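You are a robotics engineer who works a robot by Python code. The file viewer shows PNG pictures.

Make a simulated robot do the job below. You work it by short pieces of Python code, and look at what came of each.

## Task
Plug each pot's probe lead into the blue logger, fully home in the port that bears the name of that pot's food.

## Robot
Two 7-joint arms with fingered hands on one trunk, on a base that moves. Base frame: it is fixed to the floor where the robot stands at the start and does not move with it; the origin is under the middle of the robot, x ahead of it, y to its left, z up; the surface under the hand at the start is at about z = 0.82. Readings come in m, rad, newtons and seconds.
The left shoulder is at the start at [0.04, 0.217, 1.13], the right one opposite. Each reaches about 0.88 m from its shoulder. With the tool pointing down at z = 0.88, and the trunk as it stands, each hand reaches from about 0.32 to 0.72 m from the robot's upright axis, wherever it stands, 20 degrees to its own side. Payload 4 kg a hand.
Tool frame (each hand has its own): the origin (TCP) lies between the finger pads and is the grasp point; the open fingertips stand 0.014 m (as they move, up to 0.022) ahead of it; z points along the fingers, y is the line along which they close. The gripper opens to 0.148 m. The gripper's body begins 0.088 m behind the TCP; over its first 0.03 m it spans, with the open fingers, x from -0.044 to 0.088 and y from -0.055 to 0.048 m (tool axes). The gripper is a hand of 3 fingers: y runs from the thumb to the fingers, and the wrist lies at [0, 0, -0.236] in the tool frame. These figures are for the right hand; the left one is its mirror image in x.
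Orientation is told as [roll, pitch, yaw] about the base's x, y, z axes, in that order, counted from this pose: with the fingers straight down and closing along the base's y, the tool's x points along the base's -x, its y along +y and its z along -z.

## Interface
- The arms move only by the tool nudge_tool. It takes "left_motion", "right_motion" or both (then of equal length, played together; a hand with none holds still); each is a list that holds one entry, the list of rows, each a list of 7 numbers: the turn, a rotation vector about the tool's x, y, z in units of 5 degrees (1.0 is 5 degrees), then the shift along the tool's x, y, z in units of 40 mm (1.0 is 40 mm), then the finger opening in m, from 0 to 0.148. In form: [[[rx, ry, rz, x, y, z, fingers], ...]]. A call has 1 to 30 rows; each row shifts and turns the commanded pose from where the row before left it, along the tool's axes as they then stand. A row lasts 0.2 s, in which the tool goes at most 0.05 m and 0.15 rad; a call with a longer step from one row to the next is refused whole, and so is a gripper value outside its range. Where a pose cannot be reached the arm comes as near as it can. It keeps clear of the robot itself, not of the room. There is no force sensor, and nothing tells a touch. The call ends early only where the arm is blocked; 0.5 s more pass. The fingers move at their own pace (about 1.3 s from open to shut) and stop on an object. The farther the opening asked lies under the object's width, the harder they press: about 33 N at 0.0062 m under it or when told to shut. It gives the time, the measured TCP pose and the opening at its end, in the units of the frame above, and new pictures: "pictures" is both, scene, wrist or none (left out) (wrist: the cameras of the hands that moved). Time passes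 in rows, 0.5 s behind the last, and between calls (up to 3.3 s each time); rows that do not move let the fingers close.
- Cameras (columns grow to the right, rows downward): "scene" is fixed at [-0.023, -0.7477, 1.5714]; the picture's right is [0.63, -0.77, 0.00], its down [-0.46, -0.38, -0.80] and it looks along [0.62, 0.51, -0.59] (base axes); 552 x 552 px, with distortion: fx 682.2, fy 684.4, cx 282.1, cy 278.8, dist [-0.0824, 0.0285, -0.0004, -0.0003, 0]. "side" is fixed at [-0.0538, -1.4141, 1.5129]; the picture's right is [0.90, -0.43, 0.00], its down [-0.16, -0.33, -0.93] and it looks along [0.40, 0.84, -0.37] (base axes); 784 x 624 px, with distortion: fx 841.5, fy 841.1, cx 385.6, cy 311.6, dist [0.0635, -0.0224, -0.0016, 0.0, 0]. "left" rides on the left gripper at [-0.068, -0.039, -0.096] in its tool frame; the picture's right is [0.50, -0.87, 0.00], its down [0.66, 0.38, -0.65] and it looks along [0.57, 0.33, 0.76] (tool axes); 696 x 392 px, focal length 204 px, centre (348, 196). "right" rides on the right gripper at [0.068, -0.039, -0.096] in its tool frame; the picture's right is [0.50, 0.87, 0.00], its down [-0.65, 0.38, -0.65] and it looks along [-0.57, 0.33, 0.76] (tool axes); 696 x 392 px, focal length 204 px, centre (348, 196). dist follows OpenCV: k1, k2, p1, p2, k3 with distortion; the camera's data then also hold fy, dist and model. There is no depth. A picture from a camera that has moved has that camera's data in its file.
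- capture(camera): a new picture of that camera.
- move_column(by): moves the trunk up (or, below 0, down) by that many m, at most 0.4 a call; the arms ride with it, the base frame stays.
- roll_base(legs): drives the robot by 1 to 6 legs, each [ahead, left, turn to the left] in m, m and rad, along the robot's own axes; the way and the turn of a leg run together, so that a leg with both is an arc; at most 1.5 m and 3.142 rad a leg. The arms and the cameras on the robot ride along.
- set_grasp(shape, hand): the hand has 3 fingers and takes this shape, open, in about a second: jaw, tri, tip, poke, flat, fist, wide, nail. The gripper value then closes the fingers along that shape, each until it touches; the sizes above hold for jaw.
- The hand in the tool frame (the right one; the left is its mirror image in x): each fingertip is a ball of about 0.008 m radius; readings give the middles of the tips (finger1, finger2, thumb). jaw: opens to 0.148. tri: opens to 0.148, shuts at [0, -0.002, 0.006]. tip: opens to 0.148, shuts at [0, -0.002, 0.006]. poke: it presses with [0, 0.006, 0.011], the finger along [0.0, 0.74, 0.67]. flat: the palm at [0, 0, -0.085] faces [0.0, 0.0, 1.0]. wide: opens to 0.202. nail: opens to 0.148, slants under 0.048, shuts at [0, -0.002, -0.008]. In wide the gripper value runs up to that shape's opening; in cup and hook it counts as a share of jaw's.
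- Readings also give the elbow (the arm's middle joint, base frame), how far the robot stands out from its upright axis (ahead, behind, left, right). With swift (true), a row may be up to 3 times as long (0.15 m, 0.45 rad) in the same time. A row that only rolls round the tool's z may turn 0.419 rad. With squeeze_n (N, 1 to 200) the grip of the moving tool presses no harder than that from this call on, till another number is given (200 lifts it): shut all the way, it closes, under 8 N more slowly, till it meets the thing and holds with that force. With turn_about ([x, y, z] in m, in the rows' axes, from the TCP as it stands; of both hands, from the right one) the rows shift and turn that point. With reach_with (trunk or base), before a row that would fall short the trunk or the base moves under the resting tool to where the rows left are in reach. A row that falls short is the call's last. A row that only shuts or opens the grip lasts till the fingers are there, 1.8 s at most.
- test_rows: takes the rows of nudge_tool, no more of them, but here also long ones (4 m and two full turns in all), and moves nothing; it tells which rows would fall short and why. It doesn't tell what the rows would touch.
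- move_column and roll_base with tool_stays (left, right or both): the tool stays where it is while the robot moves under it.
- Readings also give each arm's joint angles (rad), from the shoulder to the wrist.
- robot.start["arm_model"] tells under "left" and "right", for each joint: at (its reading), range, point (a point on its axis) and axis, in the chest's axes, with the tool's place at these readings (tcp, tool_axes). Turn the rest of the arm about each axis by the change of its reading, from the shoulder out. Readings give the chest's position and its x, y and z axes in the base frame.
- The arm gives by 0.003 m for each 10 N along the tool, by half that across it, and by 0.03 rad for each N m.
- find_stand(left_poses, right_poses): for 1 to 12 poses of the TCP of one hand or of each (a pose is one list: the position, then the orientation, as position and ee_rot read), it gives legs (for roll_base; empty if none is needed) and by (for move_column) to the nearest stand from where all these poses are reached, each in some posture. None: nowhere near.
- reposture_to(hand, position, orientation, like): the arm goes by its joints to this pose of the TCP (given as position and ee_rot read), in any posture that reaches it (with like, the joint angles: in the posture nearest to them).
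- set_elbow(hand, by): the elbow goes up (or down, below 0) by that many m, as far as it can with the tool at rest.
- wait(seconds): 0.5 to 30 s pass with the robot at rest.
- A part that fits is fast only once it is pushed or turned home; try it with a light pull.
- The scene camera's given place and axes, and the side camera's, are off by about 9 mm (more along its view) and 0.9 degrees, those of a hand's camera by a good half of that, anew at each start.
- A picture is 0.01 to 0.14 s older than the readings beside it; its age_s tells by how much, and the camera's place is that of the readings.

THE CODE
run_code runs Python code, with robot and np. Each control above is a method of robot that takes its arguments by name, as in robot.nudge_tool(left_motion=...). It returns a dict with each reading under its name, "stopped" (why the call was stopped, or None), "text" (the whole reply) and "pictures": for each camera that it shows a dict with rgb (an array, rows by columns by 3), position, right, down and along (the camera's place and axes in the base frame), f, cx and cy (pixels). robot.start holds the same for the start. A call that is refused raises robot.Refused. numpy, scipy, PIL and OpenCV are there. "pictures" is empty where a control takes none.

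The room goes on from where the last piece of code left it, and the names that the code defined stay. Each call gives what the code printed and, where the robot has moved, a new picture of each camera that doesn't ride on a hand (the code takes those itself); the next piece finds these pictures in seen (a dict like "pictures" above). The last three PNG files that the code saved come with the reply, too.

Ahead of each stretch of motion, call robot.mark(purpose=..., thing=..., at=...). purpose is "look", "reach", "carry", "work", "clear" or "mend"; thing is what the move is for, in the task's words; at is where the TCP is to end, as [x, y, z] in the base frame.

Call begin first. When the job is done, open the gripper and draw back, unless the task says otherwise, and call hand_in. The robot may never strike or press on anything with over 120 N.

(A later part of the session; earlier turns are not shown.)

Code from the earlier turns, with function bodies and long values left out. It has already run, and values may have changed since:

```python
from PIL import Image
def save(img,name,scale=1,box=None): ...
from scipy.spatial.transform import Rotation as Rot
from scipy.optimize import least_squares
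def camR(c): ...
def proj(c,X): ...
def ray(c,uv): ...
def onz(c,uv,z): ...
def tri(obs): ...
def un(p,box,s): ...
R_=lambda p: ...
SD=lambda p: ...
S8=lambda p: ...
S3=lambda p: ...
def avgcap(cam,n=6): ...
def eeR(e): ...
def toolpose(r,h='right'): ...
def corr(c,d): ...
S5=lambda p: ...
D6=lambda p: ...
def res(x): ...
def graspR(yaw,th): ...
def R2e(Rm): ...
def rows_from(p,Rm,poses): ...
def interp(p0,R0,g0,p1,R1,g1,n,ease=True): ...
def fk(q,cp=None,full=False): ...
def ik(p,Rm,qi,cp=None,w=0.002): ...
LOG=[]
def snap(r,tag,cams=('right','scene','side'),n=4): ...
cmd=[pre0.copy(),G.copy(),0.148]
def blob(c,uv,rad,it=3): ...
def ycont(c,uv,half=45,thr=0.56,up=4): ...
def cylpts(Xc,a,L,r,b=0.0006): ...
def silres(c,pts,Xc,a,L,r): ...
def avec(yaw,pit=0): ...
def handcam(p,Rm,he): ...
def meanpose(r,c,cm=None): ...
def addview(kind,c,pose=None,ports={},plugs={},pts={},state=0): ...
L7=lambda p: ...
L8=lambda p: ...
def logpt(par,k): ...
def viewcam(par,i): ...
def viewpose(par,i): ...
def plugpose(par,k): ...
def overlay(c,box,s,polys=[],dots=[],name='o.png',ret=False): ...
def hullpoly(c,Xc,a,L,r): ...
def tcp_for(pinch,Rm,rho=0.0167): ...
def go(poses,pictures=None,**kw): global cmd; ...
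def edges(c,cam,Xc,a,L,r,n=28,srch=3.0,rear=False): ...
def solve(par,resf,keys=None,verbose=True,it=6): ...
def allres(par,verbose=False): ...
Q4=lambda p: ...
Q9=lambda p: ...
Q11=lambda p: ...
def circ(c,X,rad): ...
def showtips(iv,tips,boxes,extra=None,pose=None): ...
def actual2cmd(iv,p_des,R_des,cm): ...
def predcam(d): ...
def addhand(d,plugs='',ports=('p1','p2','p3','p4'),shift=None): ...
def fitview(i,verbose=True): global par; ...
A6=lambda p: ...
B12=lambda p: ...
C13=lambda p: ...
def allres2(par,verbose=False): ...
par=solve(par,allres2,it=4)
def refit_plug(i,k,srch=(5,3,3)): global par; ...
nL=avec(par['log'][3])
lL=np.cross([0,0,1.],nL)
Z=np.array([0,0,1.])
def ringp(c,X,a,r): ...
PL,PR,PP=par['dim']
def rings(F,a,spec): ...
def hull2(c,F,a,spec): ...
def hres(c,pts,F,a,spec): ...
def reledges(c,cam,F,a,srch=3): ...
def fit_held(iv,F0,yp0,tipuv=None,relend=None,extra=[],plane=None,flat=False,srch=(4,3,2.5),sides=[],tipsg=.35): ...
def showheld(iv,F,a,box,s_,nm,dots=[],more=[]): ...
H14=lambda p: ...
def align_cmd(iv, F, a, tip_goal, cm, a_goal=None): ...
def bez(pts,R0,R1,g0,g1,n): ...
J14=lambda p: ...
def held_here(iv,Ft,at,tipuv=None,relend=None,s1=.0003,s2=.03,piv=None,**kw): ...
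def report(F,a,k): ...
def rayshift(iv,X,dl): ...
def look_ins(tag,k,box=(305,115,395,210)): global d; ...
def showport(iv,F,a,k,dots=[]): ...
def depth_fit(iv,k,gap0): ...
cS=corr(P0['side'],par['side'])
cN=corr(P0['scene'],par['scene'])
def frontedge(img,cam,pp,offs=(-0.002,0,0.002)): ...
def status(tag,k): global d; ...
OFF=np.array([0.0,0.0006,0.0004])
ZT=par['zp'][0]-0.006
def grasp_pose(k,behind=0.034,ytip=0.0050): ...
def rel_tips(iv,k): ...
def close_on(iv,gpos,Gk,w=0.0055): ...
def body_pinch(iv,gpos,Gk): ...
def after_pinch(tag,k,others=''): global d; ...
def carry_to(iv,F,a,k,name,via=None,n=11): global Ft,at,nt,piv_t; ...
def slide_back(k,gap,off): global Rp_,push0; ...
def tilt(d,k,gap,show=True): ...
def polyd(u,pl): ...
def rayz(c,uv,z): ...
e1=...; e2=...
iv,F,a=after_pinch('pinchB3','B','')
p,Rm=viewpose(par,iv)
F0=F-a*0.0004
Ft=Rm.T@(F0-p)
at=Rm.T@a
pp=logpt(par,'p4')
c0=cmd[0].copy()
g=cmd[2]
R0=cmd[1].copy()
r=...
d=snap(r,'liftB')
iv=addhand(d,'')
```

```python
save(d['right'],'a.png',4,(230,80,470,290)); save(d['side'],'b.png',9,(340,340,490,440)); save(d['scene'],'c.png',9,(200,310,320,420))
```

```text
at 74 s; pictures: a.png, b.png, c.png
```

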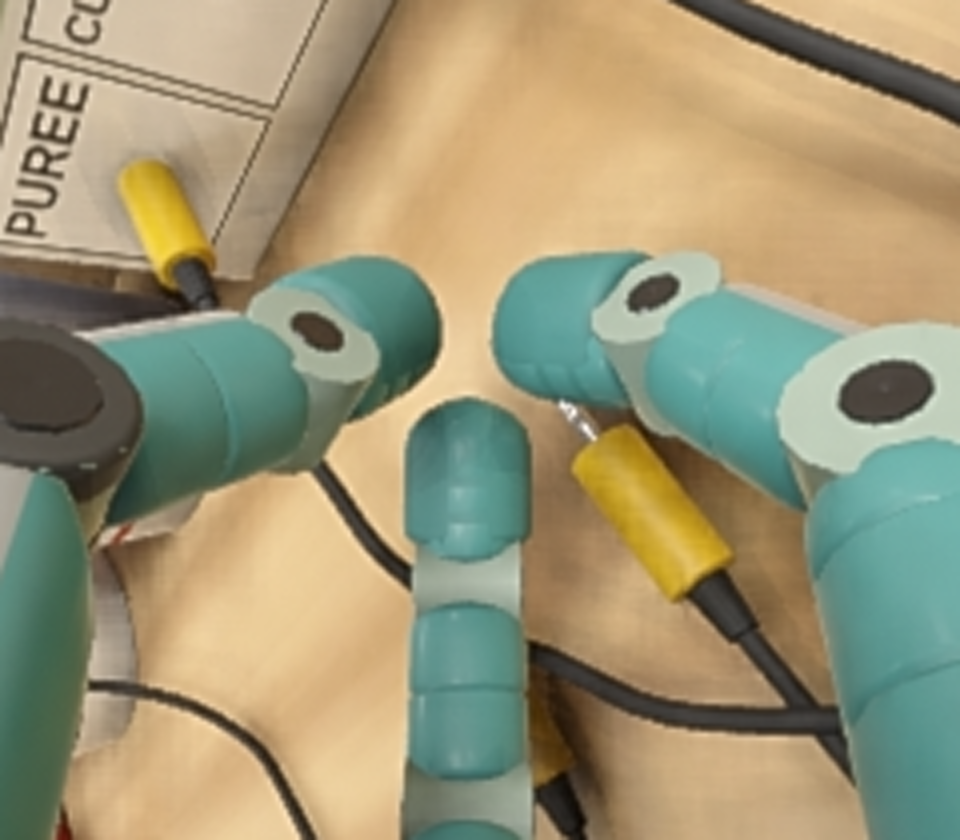

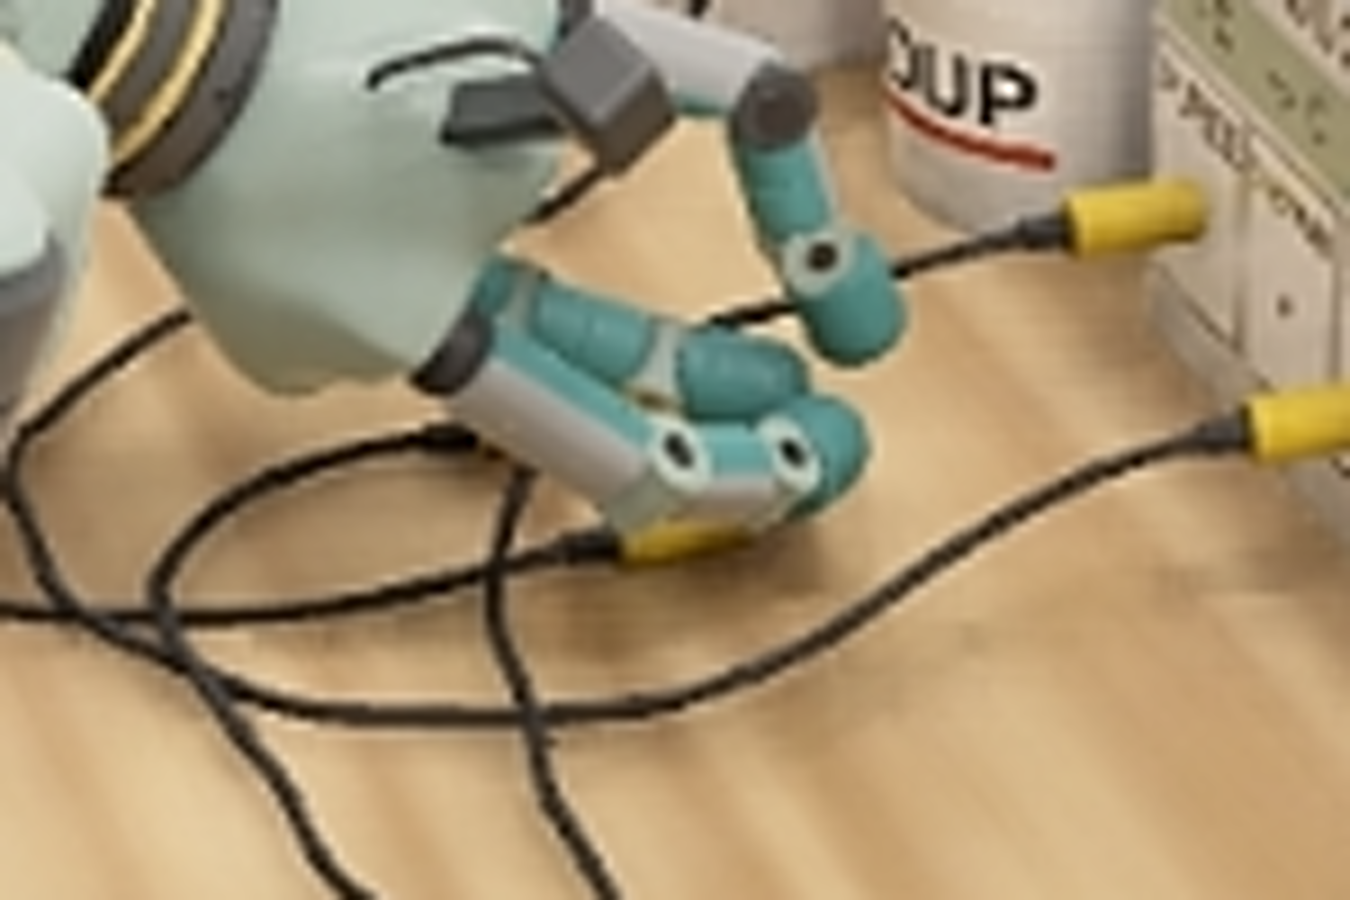

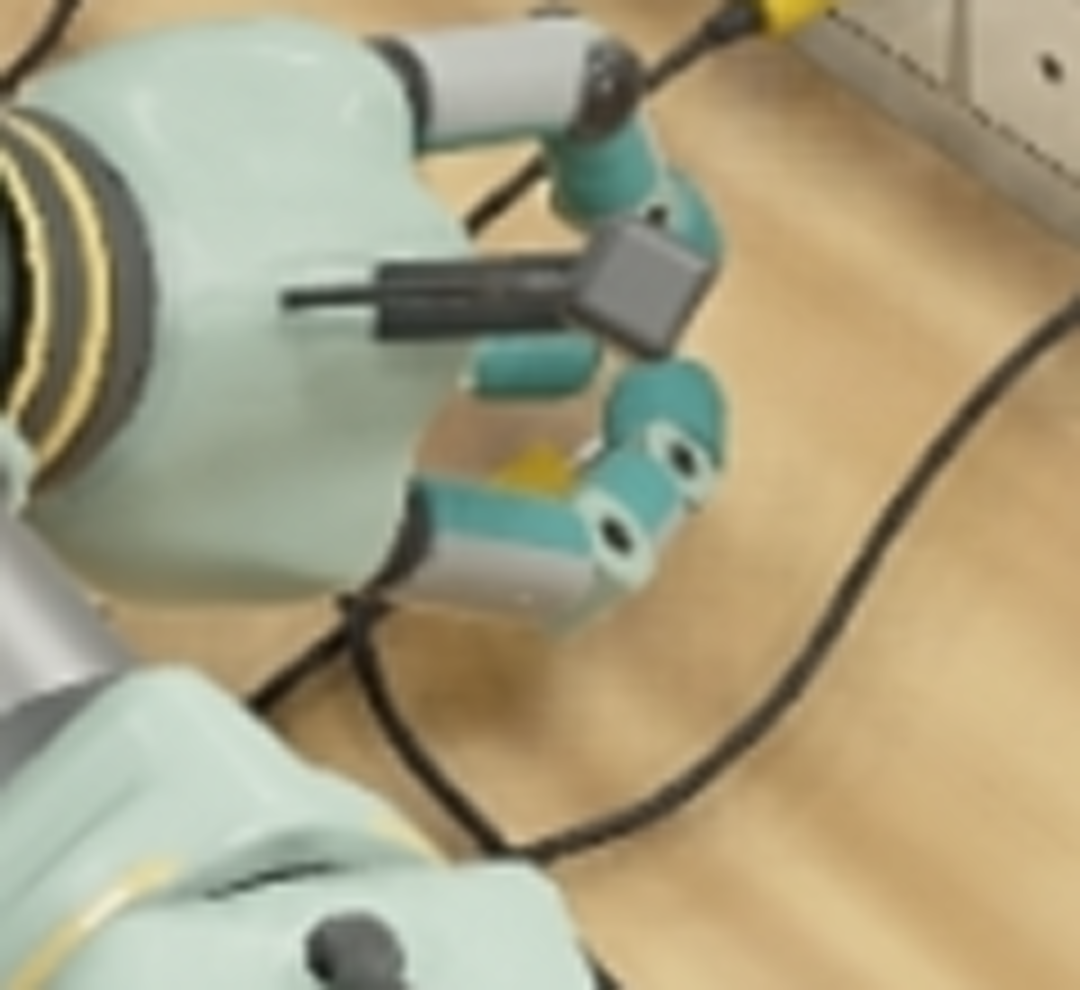

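```python
c=viewcam(par,iv)
P=lambda u,v:(230+u/4-.5,80+v/4-.5)
f_=rayz(c,P(608,452),0.8266); b_=rayz(c,P(742,628),0.8266); a=(f_-b_)/np.linalg.norm(f_-b_); print(f_,b_,np.linalg.norm(f_-b_))
Xc=b_+a*(0.0378-0.014); par['B']=np.array([Xc[0],Xc[1],np.arctan2(a[1],a[0])]); print(par['B'])
pts=refit_plug(iv,'B',srch=(6,4,3))
Xc,a=plugpose(par,'B'); FB=Xc+a*PL/2; MB=np.c_[a,np.cross(Z,a),Z]
showheld(iv,FB,a,(340,160,450,270),10,'a.png',[pts])
lp=[(320,468),(345,505),(375,550),(408,580),(532,655),(575,675),(620,700),(680,717),(750,719),(810,718),(835,718)]
for z in (0.8266,0.832,0.838,0.845):
    print(z,np.round([(rayz(c,P(u,v),z)-FB)@MB*1e3 for u,v in lp],0)[:,:2].tolist())
# triangulate with the side view: closest approach to the side-view curve
sp=np.array([(520,475),(505,530),(495,590),(503,645),(530,710)])/9+[340-.5,340-.5]
sp=np.vstack([sp[i]+(sp[i+1]-sp[i])*t for i in range(len(sp)-1) for t in np.linspace(0,1,20)])
sp2=np.array([(1020,235),(900,272),(790,305),(715,322)])/9+[340-.5,340-.5]
sp2=np.vstack([sp2[i]+(sp2[i+1]-sp2[i])*t for i in range(len(sp2)-1) for t in np.linspace(0,1,20)])
S=np.vstack([sp,sp2])
for u,v in lp:
    zs=np.arange(0.822,0.86,0.0005); e=[np.min(np.linalg.norm(S-proj(cS,rayz(c,P(u,v),z)),axis=1)) for z in zs]; j=int(np.argmin(e))
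    print((u,v),'z',round(zs[j],4),'err',round(e[j],2),np.round((rayz(c,P(u,v),zs[j])-FB)@MB*1e3,1))
```

```text
[ 0.5773 -0.2484  0.8266] [ 0.5416 -0.2453  0.8266] 0.03585850132859937
[ 0.5653 -0.2474 -0.0849]
B [ 0.5647 -0.2468 -0.0831] 30
0.8266 [[53.0, 66.0], [41.0, 65.0], [26.0, 64.0], [14.0, 59.0], [-17.0, 39.0], [-26.0, 33.0], [-34.0, 27.0], [-42.0, 19.0], [-48.0, 8.0], [-53.0, -0.0], [-54.0, -4.0]]
0.832 [[48.0, 60.0], [36.0, 59.0], [22.0, 57.0], [11.0, 53.0], [-19.0, 34.0], [-27.0, 28.0], [-35.0, 23.0], [-42.0, 15.0], [-48.0, 5.0], [-53.0, -3.0], [-54.0, -6.0]]
0.838 [[43.0, 53.0], [31.0, 52.0], [18.0, 51.0], [7.0, 46.0], [-21.0, 29.0], [-28.0, 23.0], [-36.0, 18.0], [-43.0, 10.0], [-49.0, 1.0], [-53.0, -7.0], [-54.0, -10.0]]
0.845 [[36.0, 45.0], [26.0, 44.0], [13.0, 43.0], [3.0, 39.0], [-23.0, 22.0], [-30.0, 17.0], [-37.0, 12.0], [-44.0, 5.0], [-49.0, -4.0], [-53.0, -11.0], [-54.0, -14.0]]
(320, 468) z 0.851 err 0.04 [30.9 38.2 24.4]
(345, 505) z 0.85 err 0.02 [21.5 38.2 23.4]
(375, 550) z 0.85 err 0.08 [ 9.8 37.  23.4]
(408, 580) z 0.8525 err 3.77 [-1.  30.6 25.9]
(532, 655) z 0.822 err 7.83 [-16.   43.4  -4.6]
(575, 675) z 0.822 err 4.47 [-24.6  36.8  -4.6]
(620, 700) z 0.822 err 1.71 [-33.2  31.   -4.6]
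(680, 717) z 0.8225 err 0.09 [-41.6  21.7  -4.1]
(750, 719) z 0.8275 err 0.04 [-48.2   7.5   0.9]
(810, 718) z 0.8295 err 0.07 [-52.6  -2.    2.9]
(835, 718) z 0.831 err 0.05 [-54.3  -5.9   4.4]
at 74 s; pictures: a.png
```

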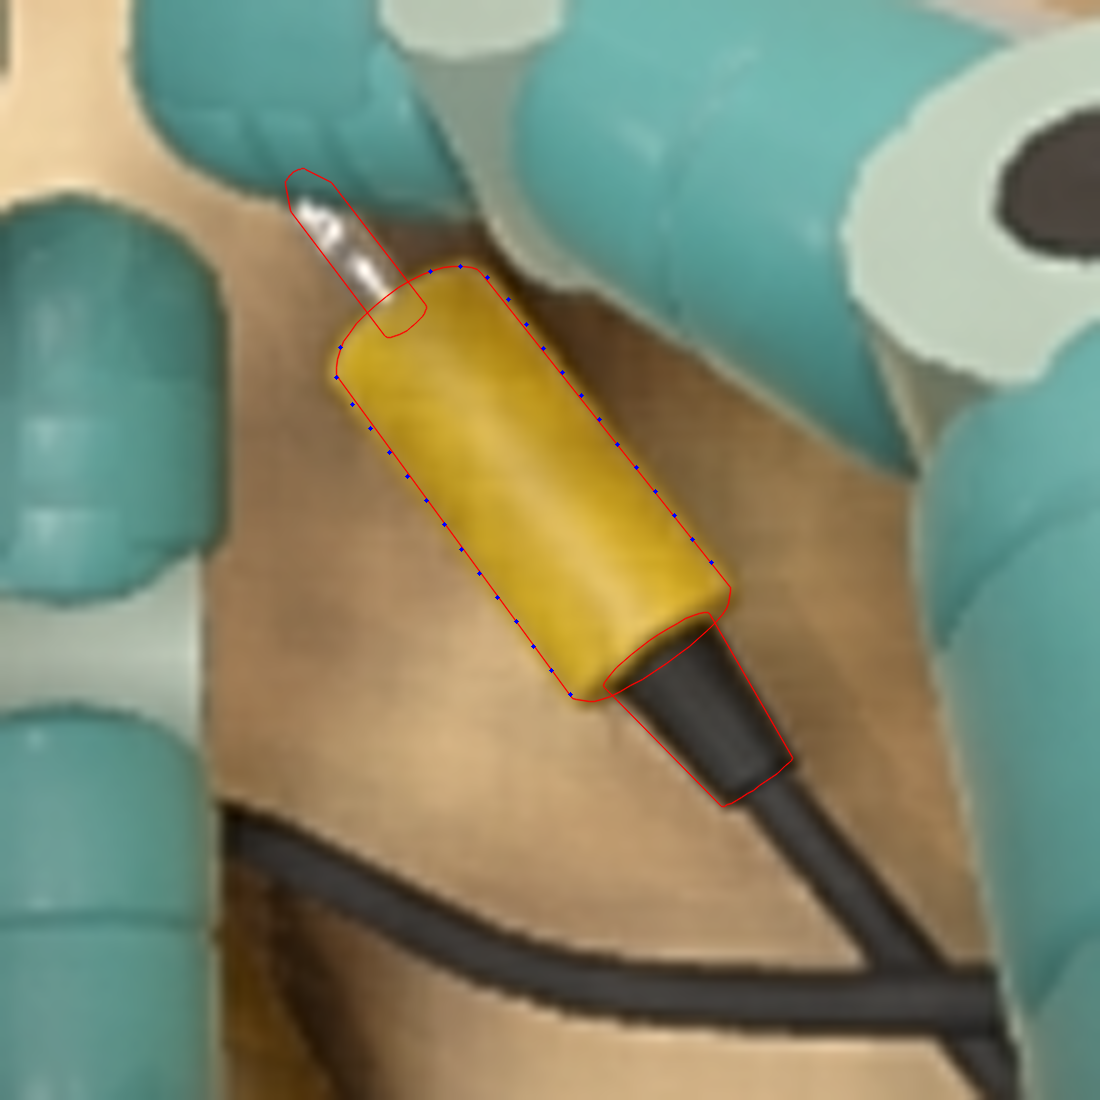

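```python
from PIL import ImageDraw
tiles=[]
for tag in ['grip3C','liftC','preinsC','grip2D','preinsD','pinchB3','liftB','pinchB2']:
    dd=[x for x in LOG if x['tag']==tag][0]
    im=Image.fromarray(np.clip(dd['right']['rgb'],0,255).astype(np.uint8)).crop((315,130,390,205)).resize((450,450),Image.BICUBIC)
    dr=ImageDraw.Draw(im); dr.text((4,4),tag,fill=(255,0,0))
    for x in range(320,390,10): dr.line([((x-315)*6,0),((x-315)*6,450)],fill=(255,255,255),width=1)
    for y in range(140,205,10): dr.line([(0,(y-130)*6),(450,(y-130)*6)],fill=(255,255,255),width=1)
    tiles.append(np.array(im))
Image.fromarray(np.vstack([np.hstack(tiles[:4]),np.hstack(tiles[4:])])).save('a.png')
```

```text
at 74 s; pictures: a.png
```

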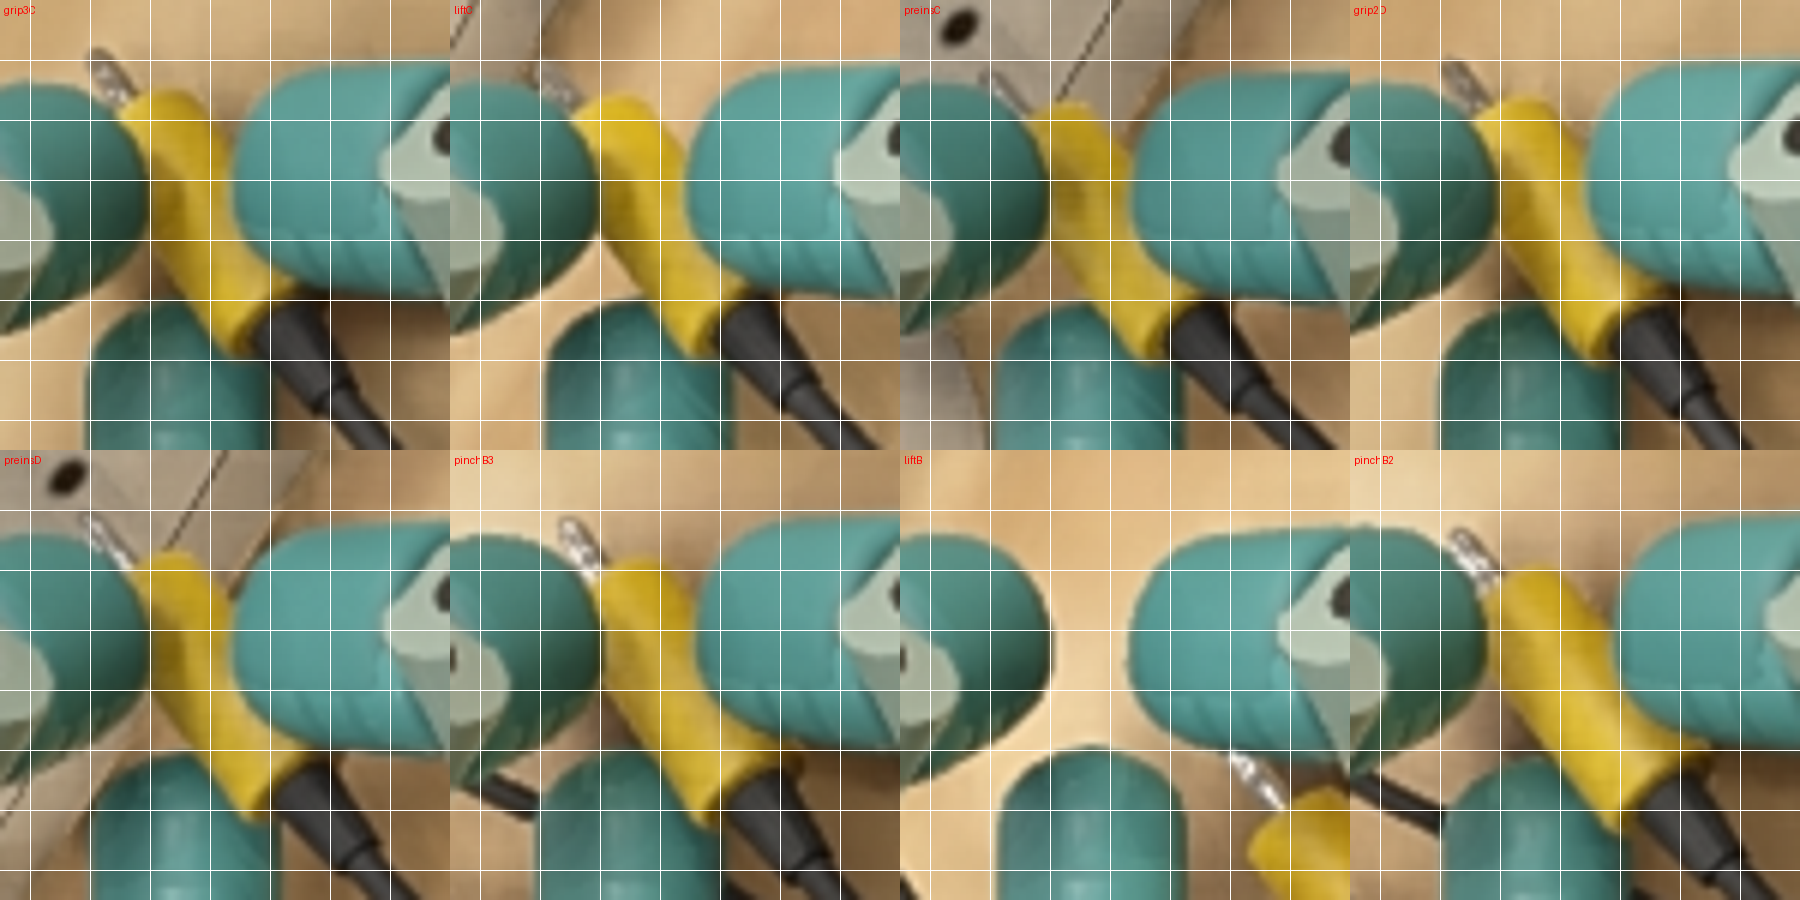

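```python
def tri(obs,x0):
    s=least_squares(lambda X:np.concatenate([proj(cc,X)-np.array(uv) for cc,uv in obs]),x0); return s.x,np.round(s.fun,2)
p,Rm=viewpose(par,iv); T=p+np.array(r['right_fingertips'])@Rm.T
SS=lambda u,v:(340+u/9-.5,340+v/9-.5); NN=lambda u,v:(200+u/9-.5,310+v/9-.5)
dip,e=tri([(c,P(652,292)),(cS,SS(795,452)),(cN,NN(683,457))],T[0]); print((dip-T[0])@MB*1e3,e)
pip,e=tri([(c,P(885,390)),(cS,SS(680,452)),(cN,NN(617,537))],T[0]); print((pip-T[0])@MB*1e3,e)
print((pip-dip)@MB*1e3, 'tool',Rm.T@(dip-p),Rm.T@(pip-p))
tp,e=tri([(c,P(30,385)),(cS,SS(775,110)),(cN,NN(610,90))],T[2]); print('thumb knuckle',(tp-T[2])@MB*1e3,e)
td,e=tri([(c,P(317,331)),(cS,SS(820,258)),(cN,NN(657,215))],T[2]); print('thumb dip',(td-T[2])@MB*1e3,e)
```

```text
[-12.1735 -19.0643   6.1357] [-0.02  0.09 -0.17 -0.03  0.42  0.06]
[-41.3987 -32.173   17.3888] [ 0.01  0.06 -0.02  0.09  0.26 -0.12]
[-29.2252 -13.1087  11.2531] tool [ 0.0301  0.0078 -0.0071] [ 0.0436  0.0151 -0.0374]
thumb knuckle [-16.5231  -7.6597  51.517 ] [-0.11  0.24  0.75  0.13  0.44  0.53]
thumb dip [-7.2932 -7.7079 19.0806] [-0.16  0.    0.32 -0.05 -0.24  0.62]
at 74 s; pictures: none, as the robot has not moved
```

```python
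TH=50
gB,GB,aB=grasp_pose('B',behind=0.0182,ytip=0.0063)
pc,Rc=actual2cmd(iv,gB,GB,cmd); print(pc,gB)
pc=gB-OFF+np.array([0.0004,0.0,0])
robot.mark(purpose='mend',thing='gravy probe lead plug',at=gB.tolist())
tgt=pc.copy(); tgt[2]=gB[2]+0.0026
ps=bez([cmd[0],tgt+aB*0.008+Z*0.022,tgt+aB*0.002+Z*0.008,tgt],cmd[1],Rc,0.028,0.028,6)
r=go(ps)
d=snap(r,'atB2'); d['cmd']=(cmd[0].copy(),cmd[1].copy()); iv=addhand(d,''); rel_tips(iv,'B'); pts=refit_plug(iv,'B'); rel_tips(iv,'B')
save(d['right'],'a.png',6,(270,90,440,240)); save(d['side'],'b.png',10,(340,350,470,440))
```

```text
[ 0.5616 -0.2456  0.8372] [ 0.56   -0.2457  0.8372]
t 75.3 stopped None cmd [ 0.5604 -0.2463  0.8398] meas-cmd mm [-0.5 -0.5  0.9] rot [0.0022 0.0009 0.0007] w 0.0279
  tips [[0.0183, 0.0106, 0.0057], [-0.0193, 0.0084, 0.0041], [-0.0004, -0.022, 0.0062]] q [1.154, 0.909, -1.52, 2.168, 0.808, -1.607, -1.168] chest z 1.1276
rms 0.10683682193091226 8
v85 [-0.0001 -0.0002 -0.0002  0.      0.0001 -0.0001] +- [0.0009 0.0003 0.0004 0.002  0.002  0.0019]
tips rel front (along,left,up) mm [[-21.6652 -18.3708   2.2099]
 [-21.5199  19.2283   4.9381]
 [ -0.2307   0.3516  26.7605]]
B [ 0.5653 -0.2455 -0.0803] 27
tips rel front (along,left,up) mm [[-22.1761 -19.7508   2.2099]
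 [-21.9252  17.8478   4.9381]
 [ -0.689   -1.0887  26.7605]]
at 75 s; pictures: scene, side, a.png, b.png
```

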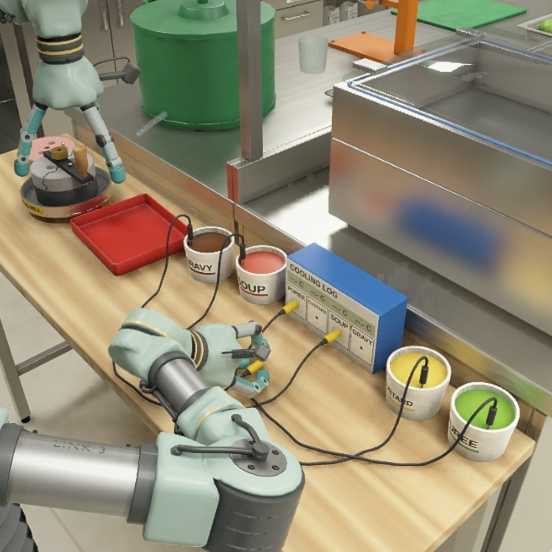

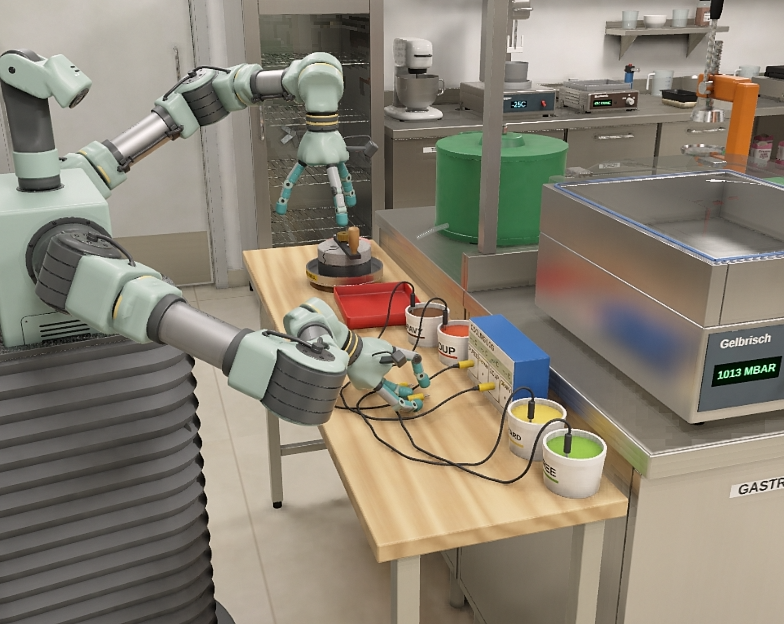

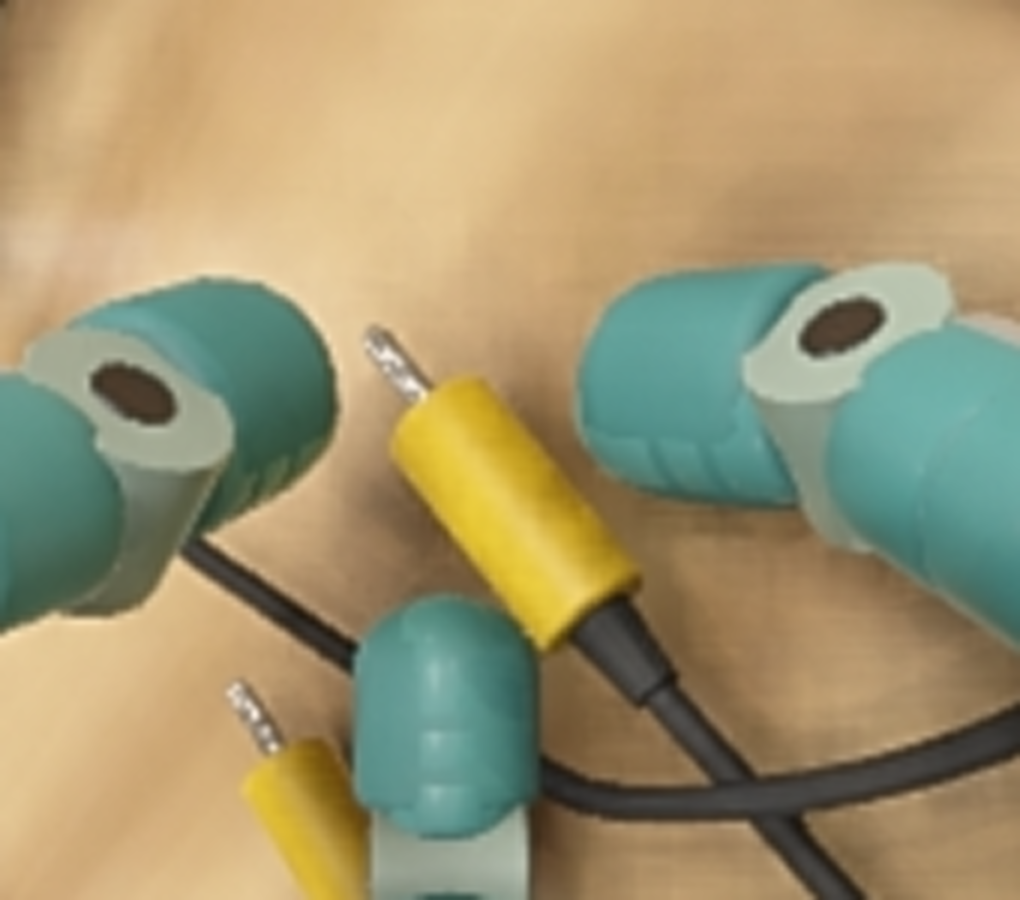

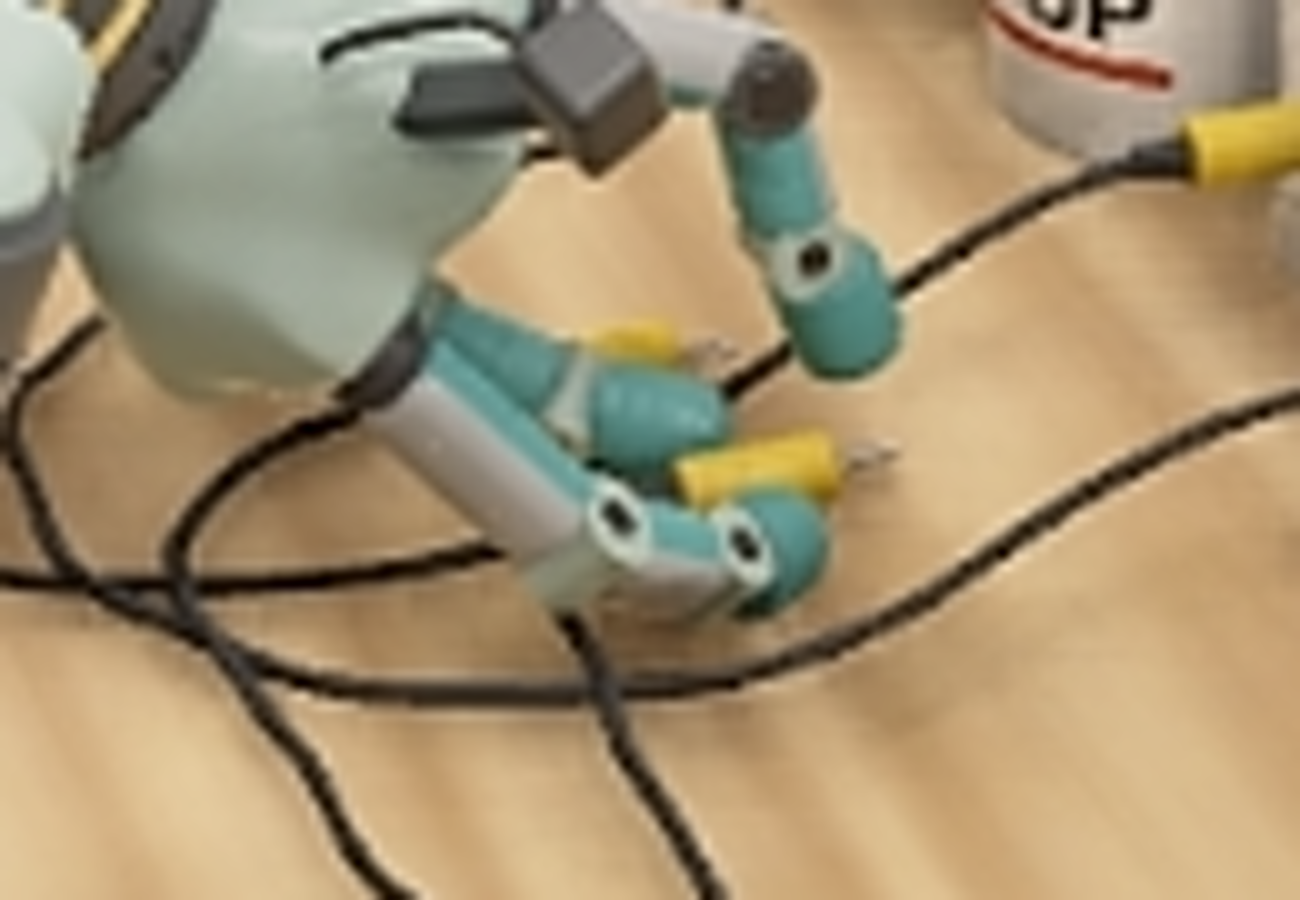

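```python
Xc,a=plugpose(par,'B'); l=np.cross(Z,a)
c0,R0=cmd[0].copy(),cmd[1].copy()
R1=Rot.from_euler('z',np.radians(-6)).as_matrix()@R0
c1=c0+Z*0.0008+a*0.0005
c2=c1-l*0.021+a*0.001
robot.mark(purpose='mend',thing='gravy probe lead plug',at=(c2+OFF).tolist())
r=go([(c0+Z*0.0012,R0,0.021),(c1,R0,0.0175)]+interp(c1,R0,0.014,c2,R1,0.014,5))
d=snap(r,'slidB'); d['cmd']=(cmd[0].copy(),cmd[1].copy()); iv=addhand(d,'')
save(d['right'],'a.png',6,(270,90,440,240)); save(d['side'],'b.png',10,(340,350,470,440))
```

```text
t 77.7 stopped None cmd [ 0.5603 -0.2673  0.8406] meas-cmd mm [-1.1 -0.7  1.1] rot [ 0.0038 -0.0016 -0.0006] w 0.0144
  tips [[0.0129, 0.008, 0.0056], [-0.0138, 0.008, 0.0054], [0.0002, -0.0149, 0.0061]] q [1.147, 0.915, -1.504, 2.161, 0.845, -1.696, -1.079] chest z 1.1276
rms 0.2514784530494552 8
v86 [-0.0002  0.0001 -0.0006  0.      0.0003  0.    ] +- [0.0009 0.0003 0.0004 0.002  0.002  0.0019]
at 78 s; pictures: scene, side, a.png, b.png
```

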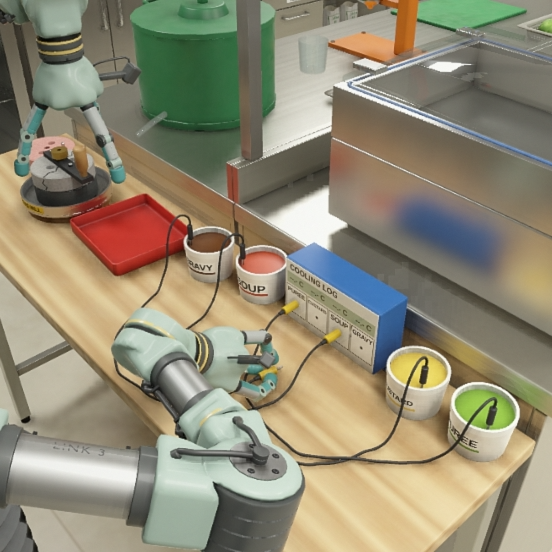

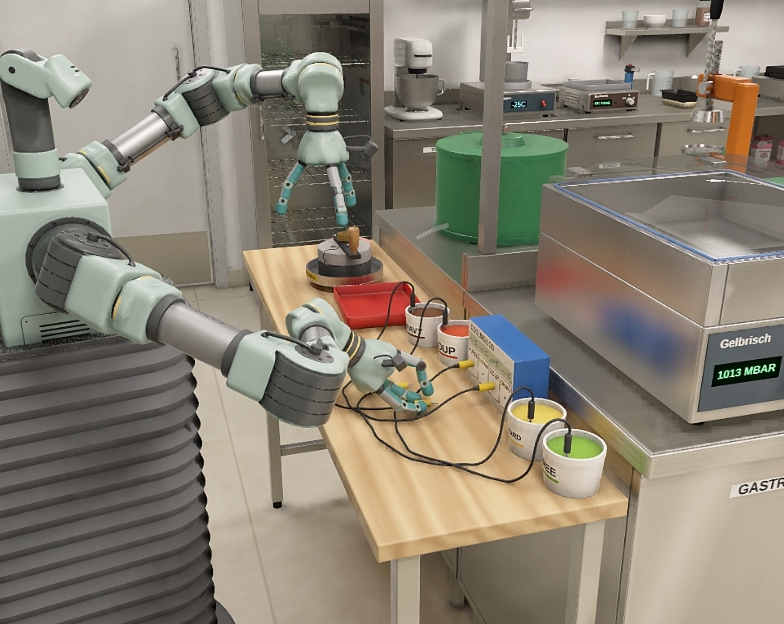

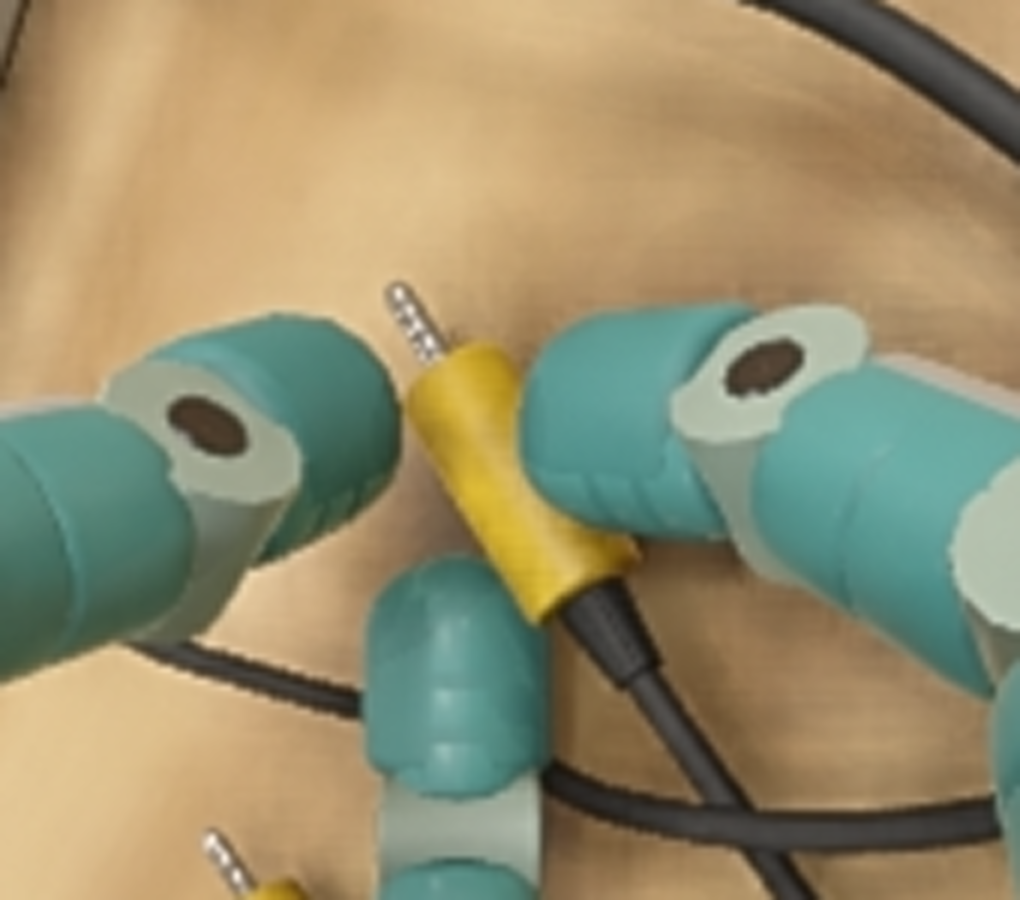

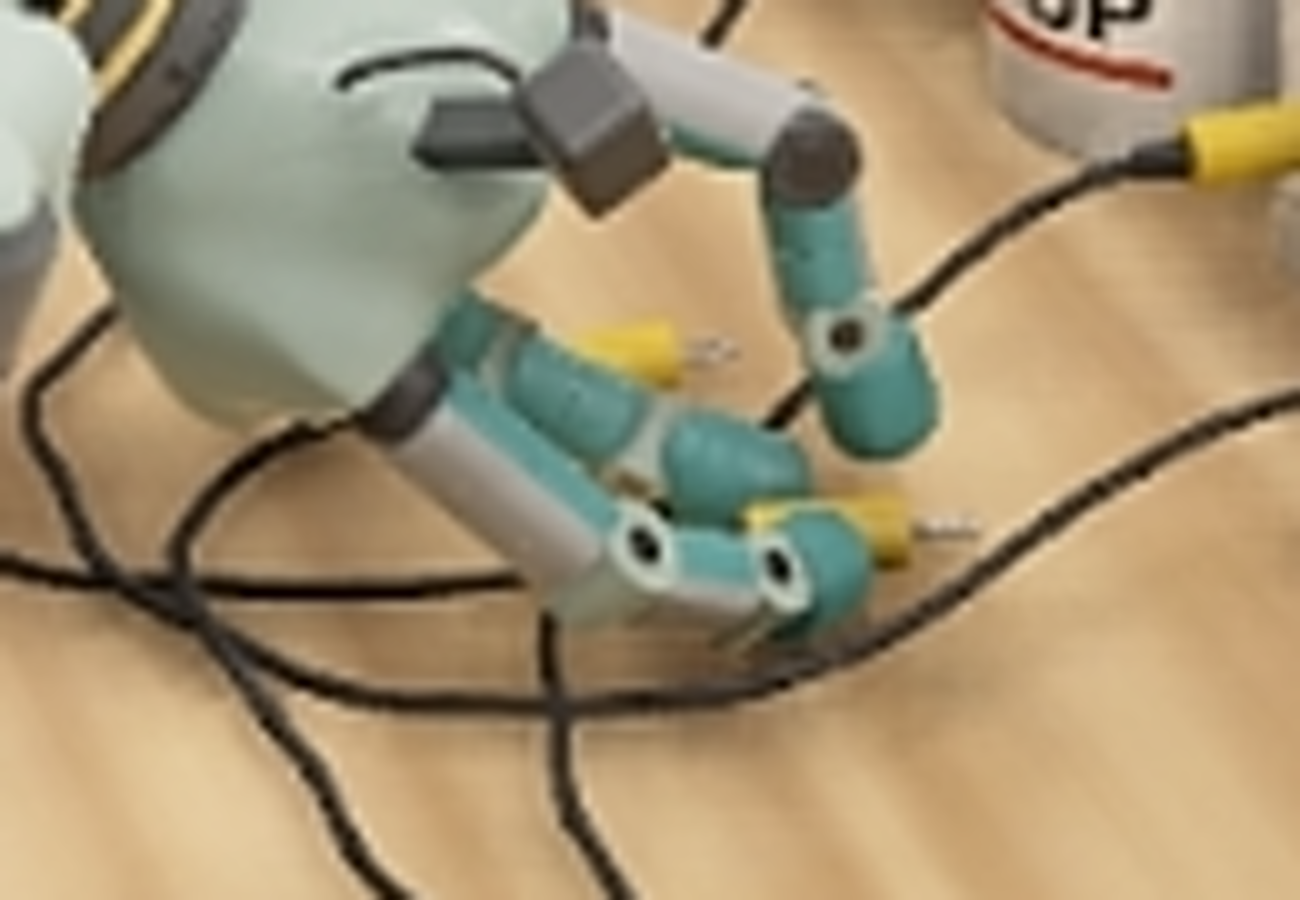

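```python
c=viewcam(par,iv); P6=lambda u,v:(270+u/6-.5,90+v/6-.5)
f_=rayz(c,P6(465,385),0.8266); b_=rayz(c,P6(640,675),0.8266); a=(f_-b_)/np.linalg.norm(f_-b_)
Xc=b_+a*(0.0378-0.014); par['B']=np.array([Xc[0],Xc[1],np.arctan2(a[1],a[0])]); print(par['B'])
F,a,yp,e1,e2=fit_held(iv,Xc+a*PL/2,[par['B'][2],0],flat=True,srch=(6,4,3)); Xc=F-a*PL/2; par['B']=np.array([Xc[0],Xc[1],yp[0]])
showheld(iv,F,a,(300,110,400,210),10,'a.png',[e1,e2]); rel_tips(iv,'B')
def leadrel(i,dd,lp,z):
    cc=viewcam(par,i); p,Rm=viewpose(par,i); T=p+np.array(dd['r']['right_fingertips'])@Rm.T
    f=Rm[:,2].copy(); f[2]=0; f/=np.linalg.norm(f); M=np.c_[f,np.cross(Z,f),Z]
    Q=np.array([(rayz(cc,P6(u,v),z)-T[1])@M*1e3 for u,v in lp]); print(dd['tag'],'hand yaw',np.degrees(np.arctan2(f[1],f[0])).round(1),np.round(Q[:,:2],1).tolist())
G=lambda t:[x for x in LOG if x['tag']==t][-1]
for z in (0.8226,0.826):
    leadrel(80,G('atB'),[(210,535),(360,630),(545,725),(620,750),(715,745)],z)
    leadrel(85,G('atB2'),[(190,545),(350,660),(545,775),(620,805),(755,800)],z)
    leadrel(86,G('slidB'),[(170,650),(360,705),(550,782),(640,818),(745,828)],z)
```

```text
[ 0.5654 -0.2702 -0.3367]
F [ 0.5795 -0.2737  0.8266] yaw,pitch deg [-17.4689  -0.0041] sd [0.2443 0.161  0.1006 0.3676 0.171 ] n 14 10 rms 0.3729712140244596
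tips rel front (along,left,up) mm [[-20.7577 -12.9947   4.7385]
 [-24.1104  13.4941   4.9198]
 [ -7.2192   1.3986  21.9283]]
atB hand yaw -6.0 [[50.2, 30.2], [18.2, 14.4], [-9.8, -2.0], [-18.1, -8.4], [-24.7, -18.1]]
atB2 hand yaw -4.7 [[48.0, 29.6], [15.8, 16.9], [-13.1, 2.6], [-21.4, -3.1], [-30.4, -16.4]]
slidB hand yaw -10.5 [[41.2, 51.6], [9.9, 26.0], [-15.2, 8.6], [-25.0, 1.7], [-32.9, -7.7]]
atB hand yaw -6.0 [[46.6, 26.4], [15.7, 11.2], [-11.4, -4.7], [-19.4, -10.9], [-25.8, -20.2]]
atB2 hand yaw -4.7 [[44.9, 26.0], [13.8, 13.7], [-14.2, -0.1], [-22.2, -5.7], [-30.9, -18.5]]
slidB hand yaw -10.5 [[38.3, 47.5], [8.1, 22.7], [-16.2, 5.9], [-25.7, -0.8], [-33.4, -9.9]]
at 78 s; pictures: a.png
```

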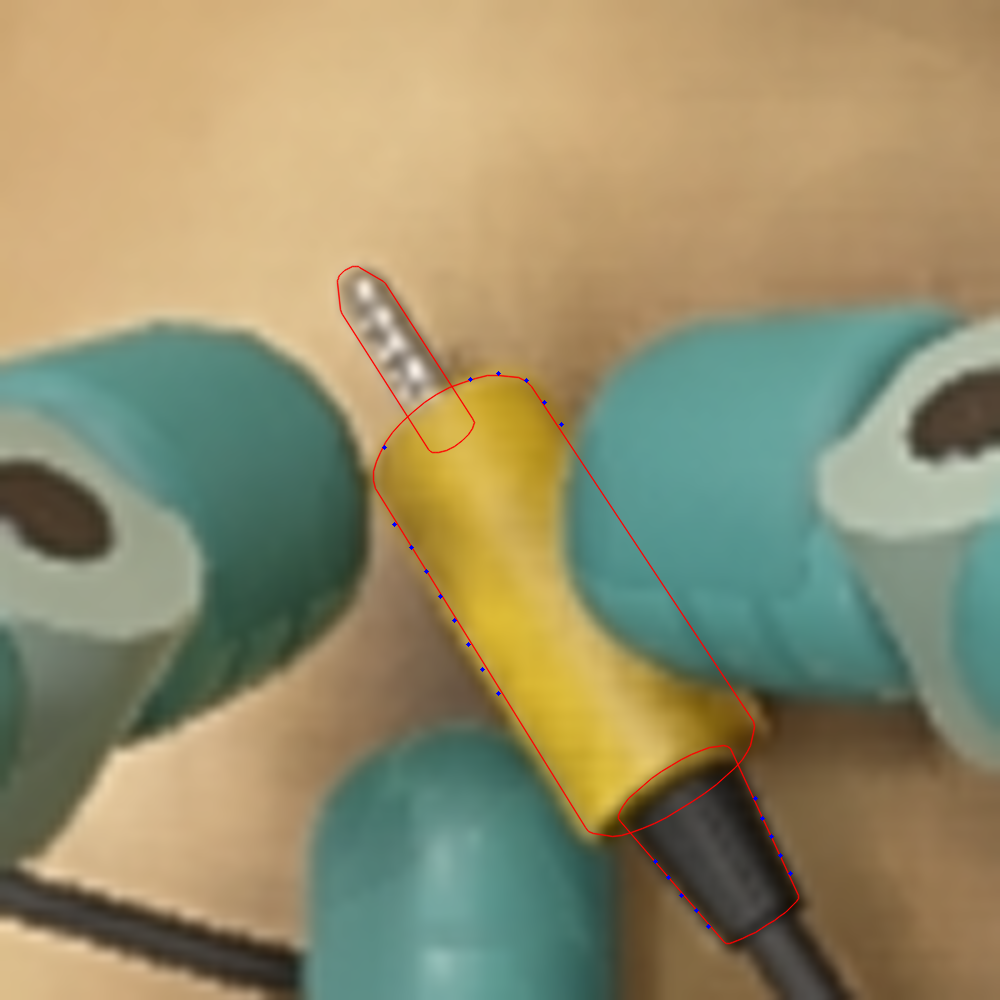

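```python
Xc,a=plugpose(par,'B'); GB=graspR(-15.0,TH)
pw=Xc+a*(PL/2-0.0225); pw[2]=ZT+0.008
gB=pw-GB@np.array([-0.0003,0.0068,0.006])
pc,Rc=actual2cmd(iv,gB,GB,cmd); print(pc,gB,cmd[0]); pc[2]=0.8369
robot.mark(purpose='reach',thing='gravy probe lead plug',at=gB.tolist())
Rh=cmd[1]@Rot.from_rotvec(Rot.from_matrix(cmd[1].T@Rc).as_rotvec()*0.6).as_matrix()
r=go([(pc+Z*0.003,Rh,0.018),(pc+Z*0.001,Rc,0.018),(pc+Z*0.0006,Rc,0.018),(pc,Rc,0.014),(pc,Rc,0.014),(pc,Rc,0.014)])
t=np.array(r['right_fingertips'])
if t[2,1]>-0.0115 or min(t[:2,1])<0.004: print('unusual grip, stopping')
else: r=go([(pc-Z*0.0008,Rc,0.0105)]*3)
iv,F,a=after_pinch('pinchB4','B','')
save(d['side'],'b.png',10,(340,350,470,440))
```

```text
[ 0.559  -0.2671  0.8372] [ 0.5578 -0.2672  0.8376] [ 0.5603 -0.2673  0.8406]
t 80.0 stopped None cmd [ 0.559  -0.2671  0.8369] meas-cmd mm [-1.2 -0.9  2.1] rot [ 0.0036 -0.0022 -0.0015] w 0.0111
  tips [[0.0111, 0.003, 0.0052], [-0.0119, 0.0041, 0.005], [0.0004, -0.0112, 0.0056]] q [1.148, 0.873, -1.52, 2.152, 0.887, -1.817, -0.953] chest z 1.1275
unusual grip, stopping
rms 0.1548146903932855 8
v87 [-0.0002  0.0003 -0.0003 -0.      0.0001  0.0001] +- [0.0009 0.0003 0.0004 0.002  0.002  0.0019]
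F [ 0.5814 -0.2739  0.8266] yaw,pitch deg [-16.3299  -0.0015] sd [0.3445 0.159  0.0995 0.3947 0.171 ] n 11 7 rms 0.2900333599875559
[[-22.1549 -11.0024   5.8121]
 [-23.5219  11.973    5.0941]
 [-12.9727  -0.0956  16.443 ]]
tool [ 0.0006 -0.0069  0.0261] [ 0.0221 -0.6417  0.7667]
at 80 s; pictures: scene, side, a.png, b.png
```

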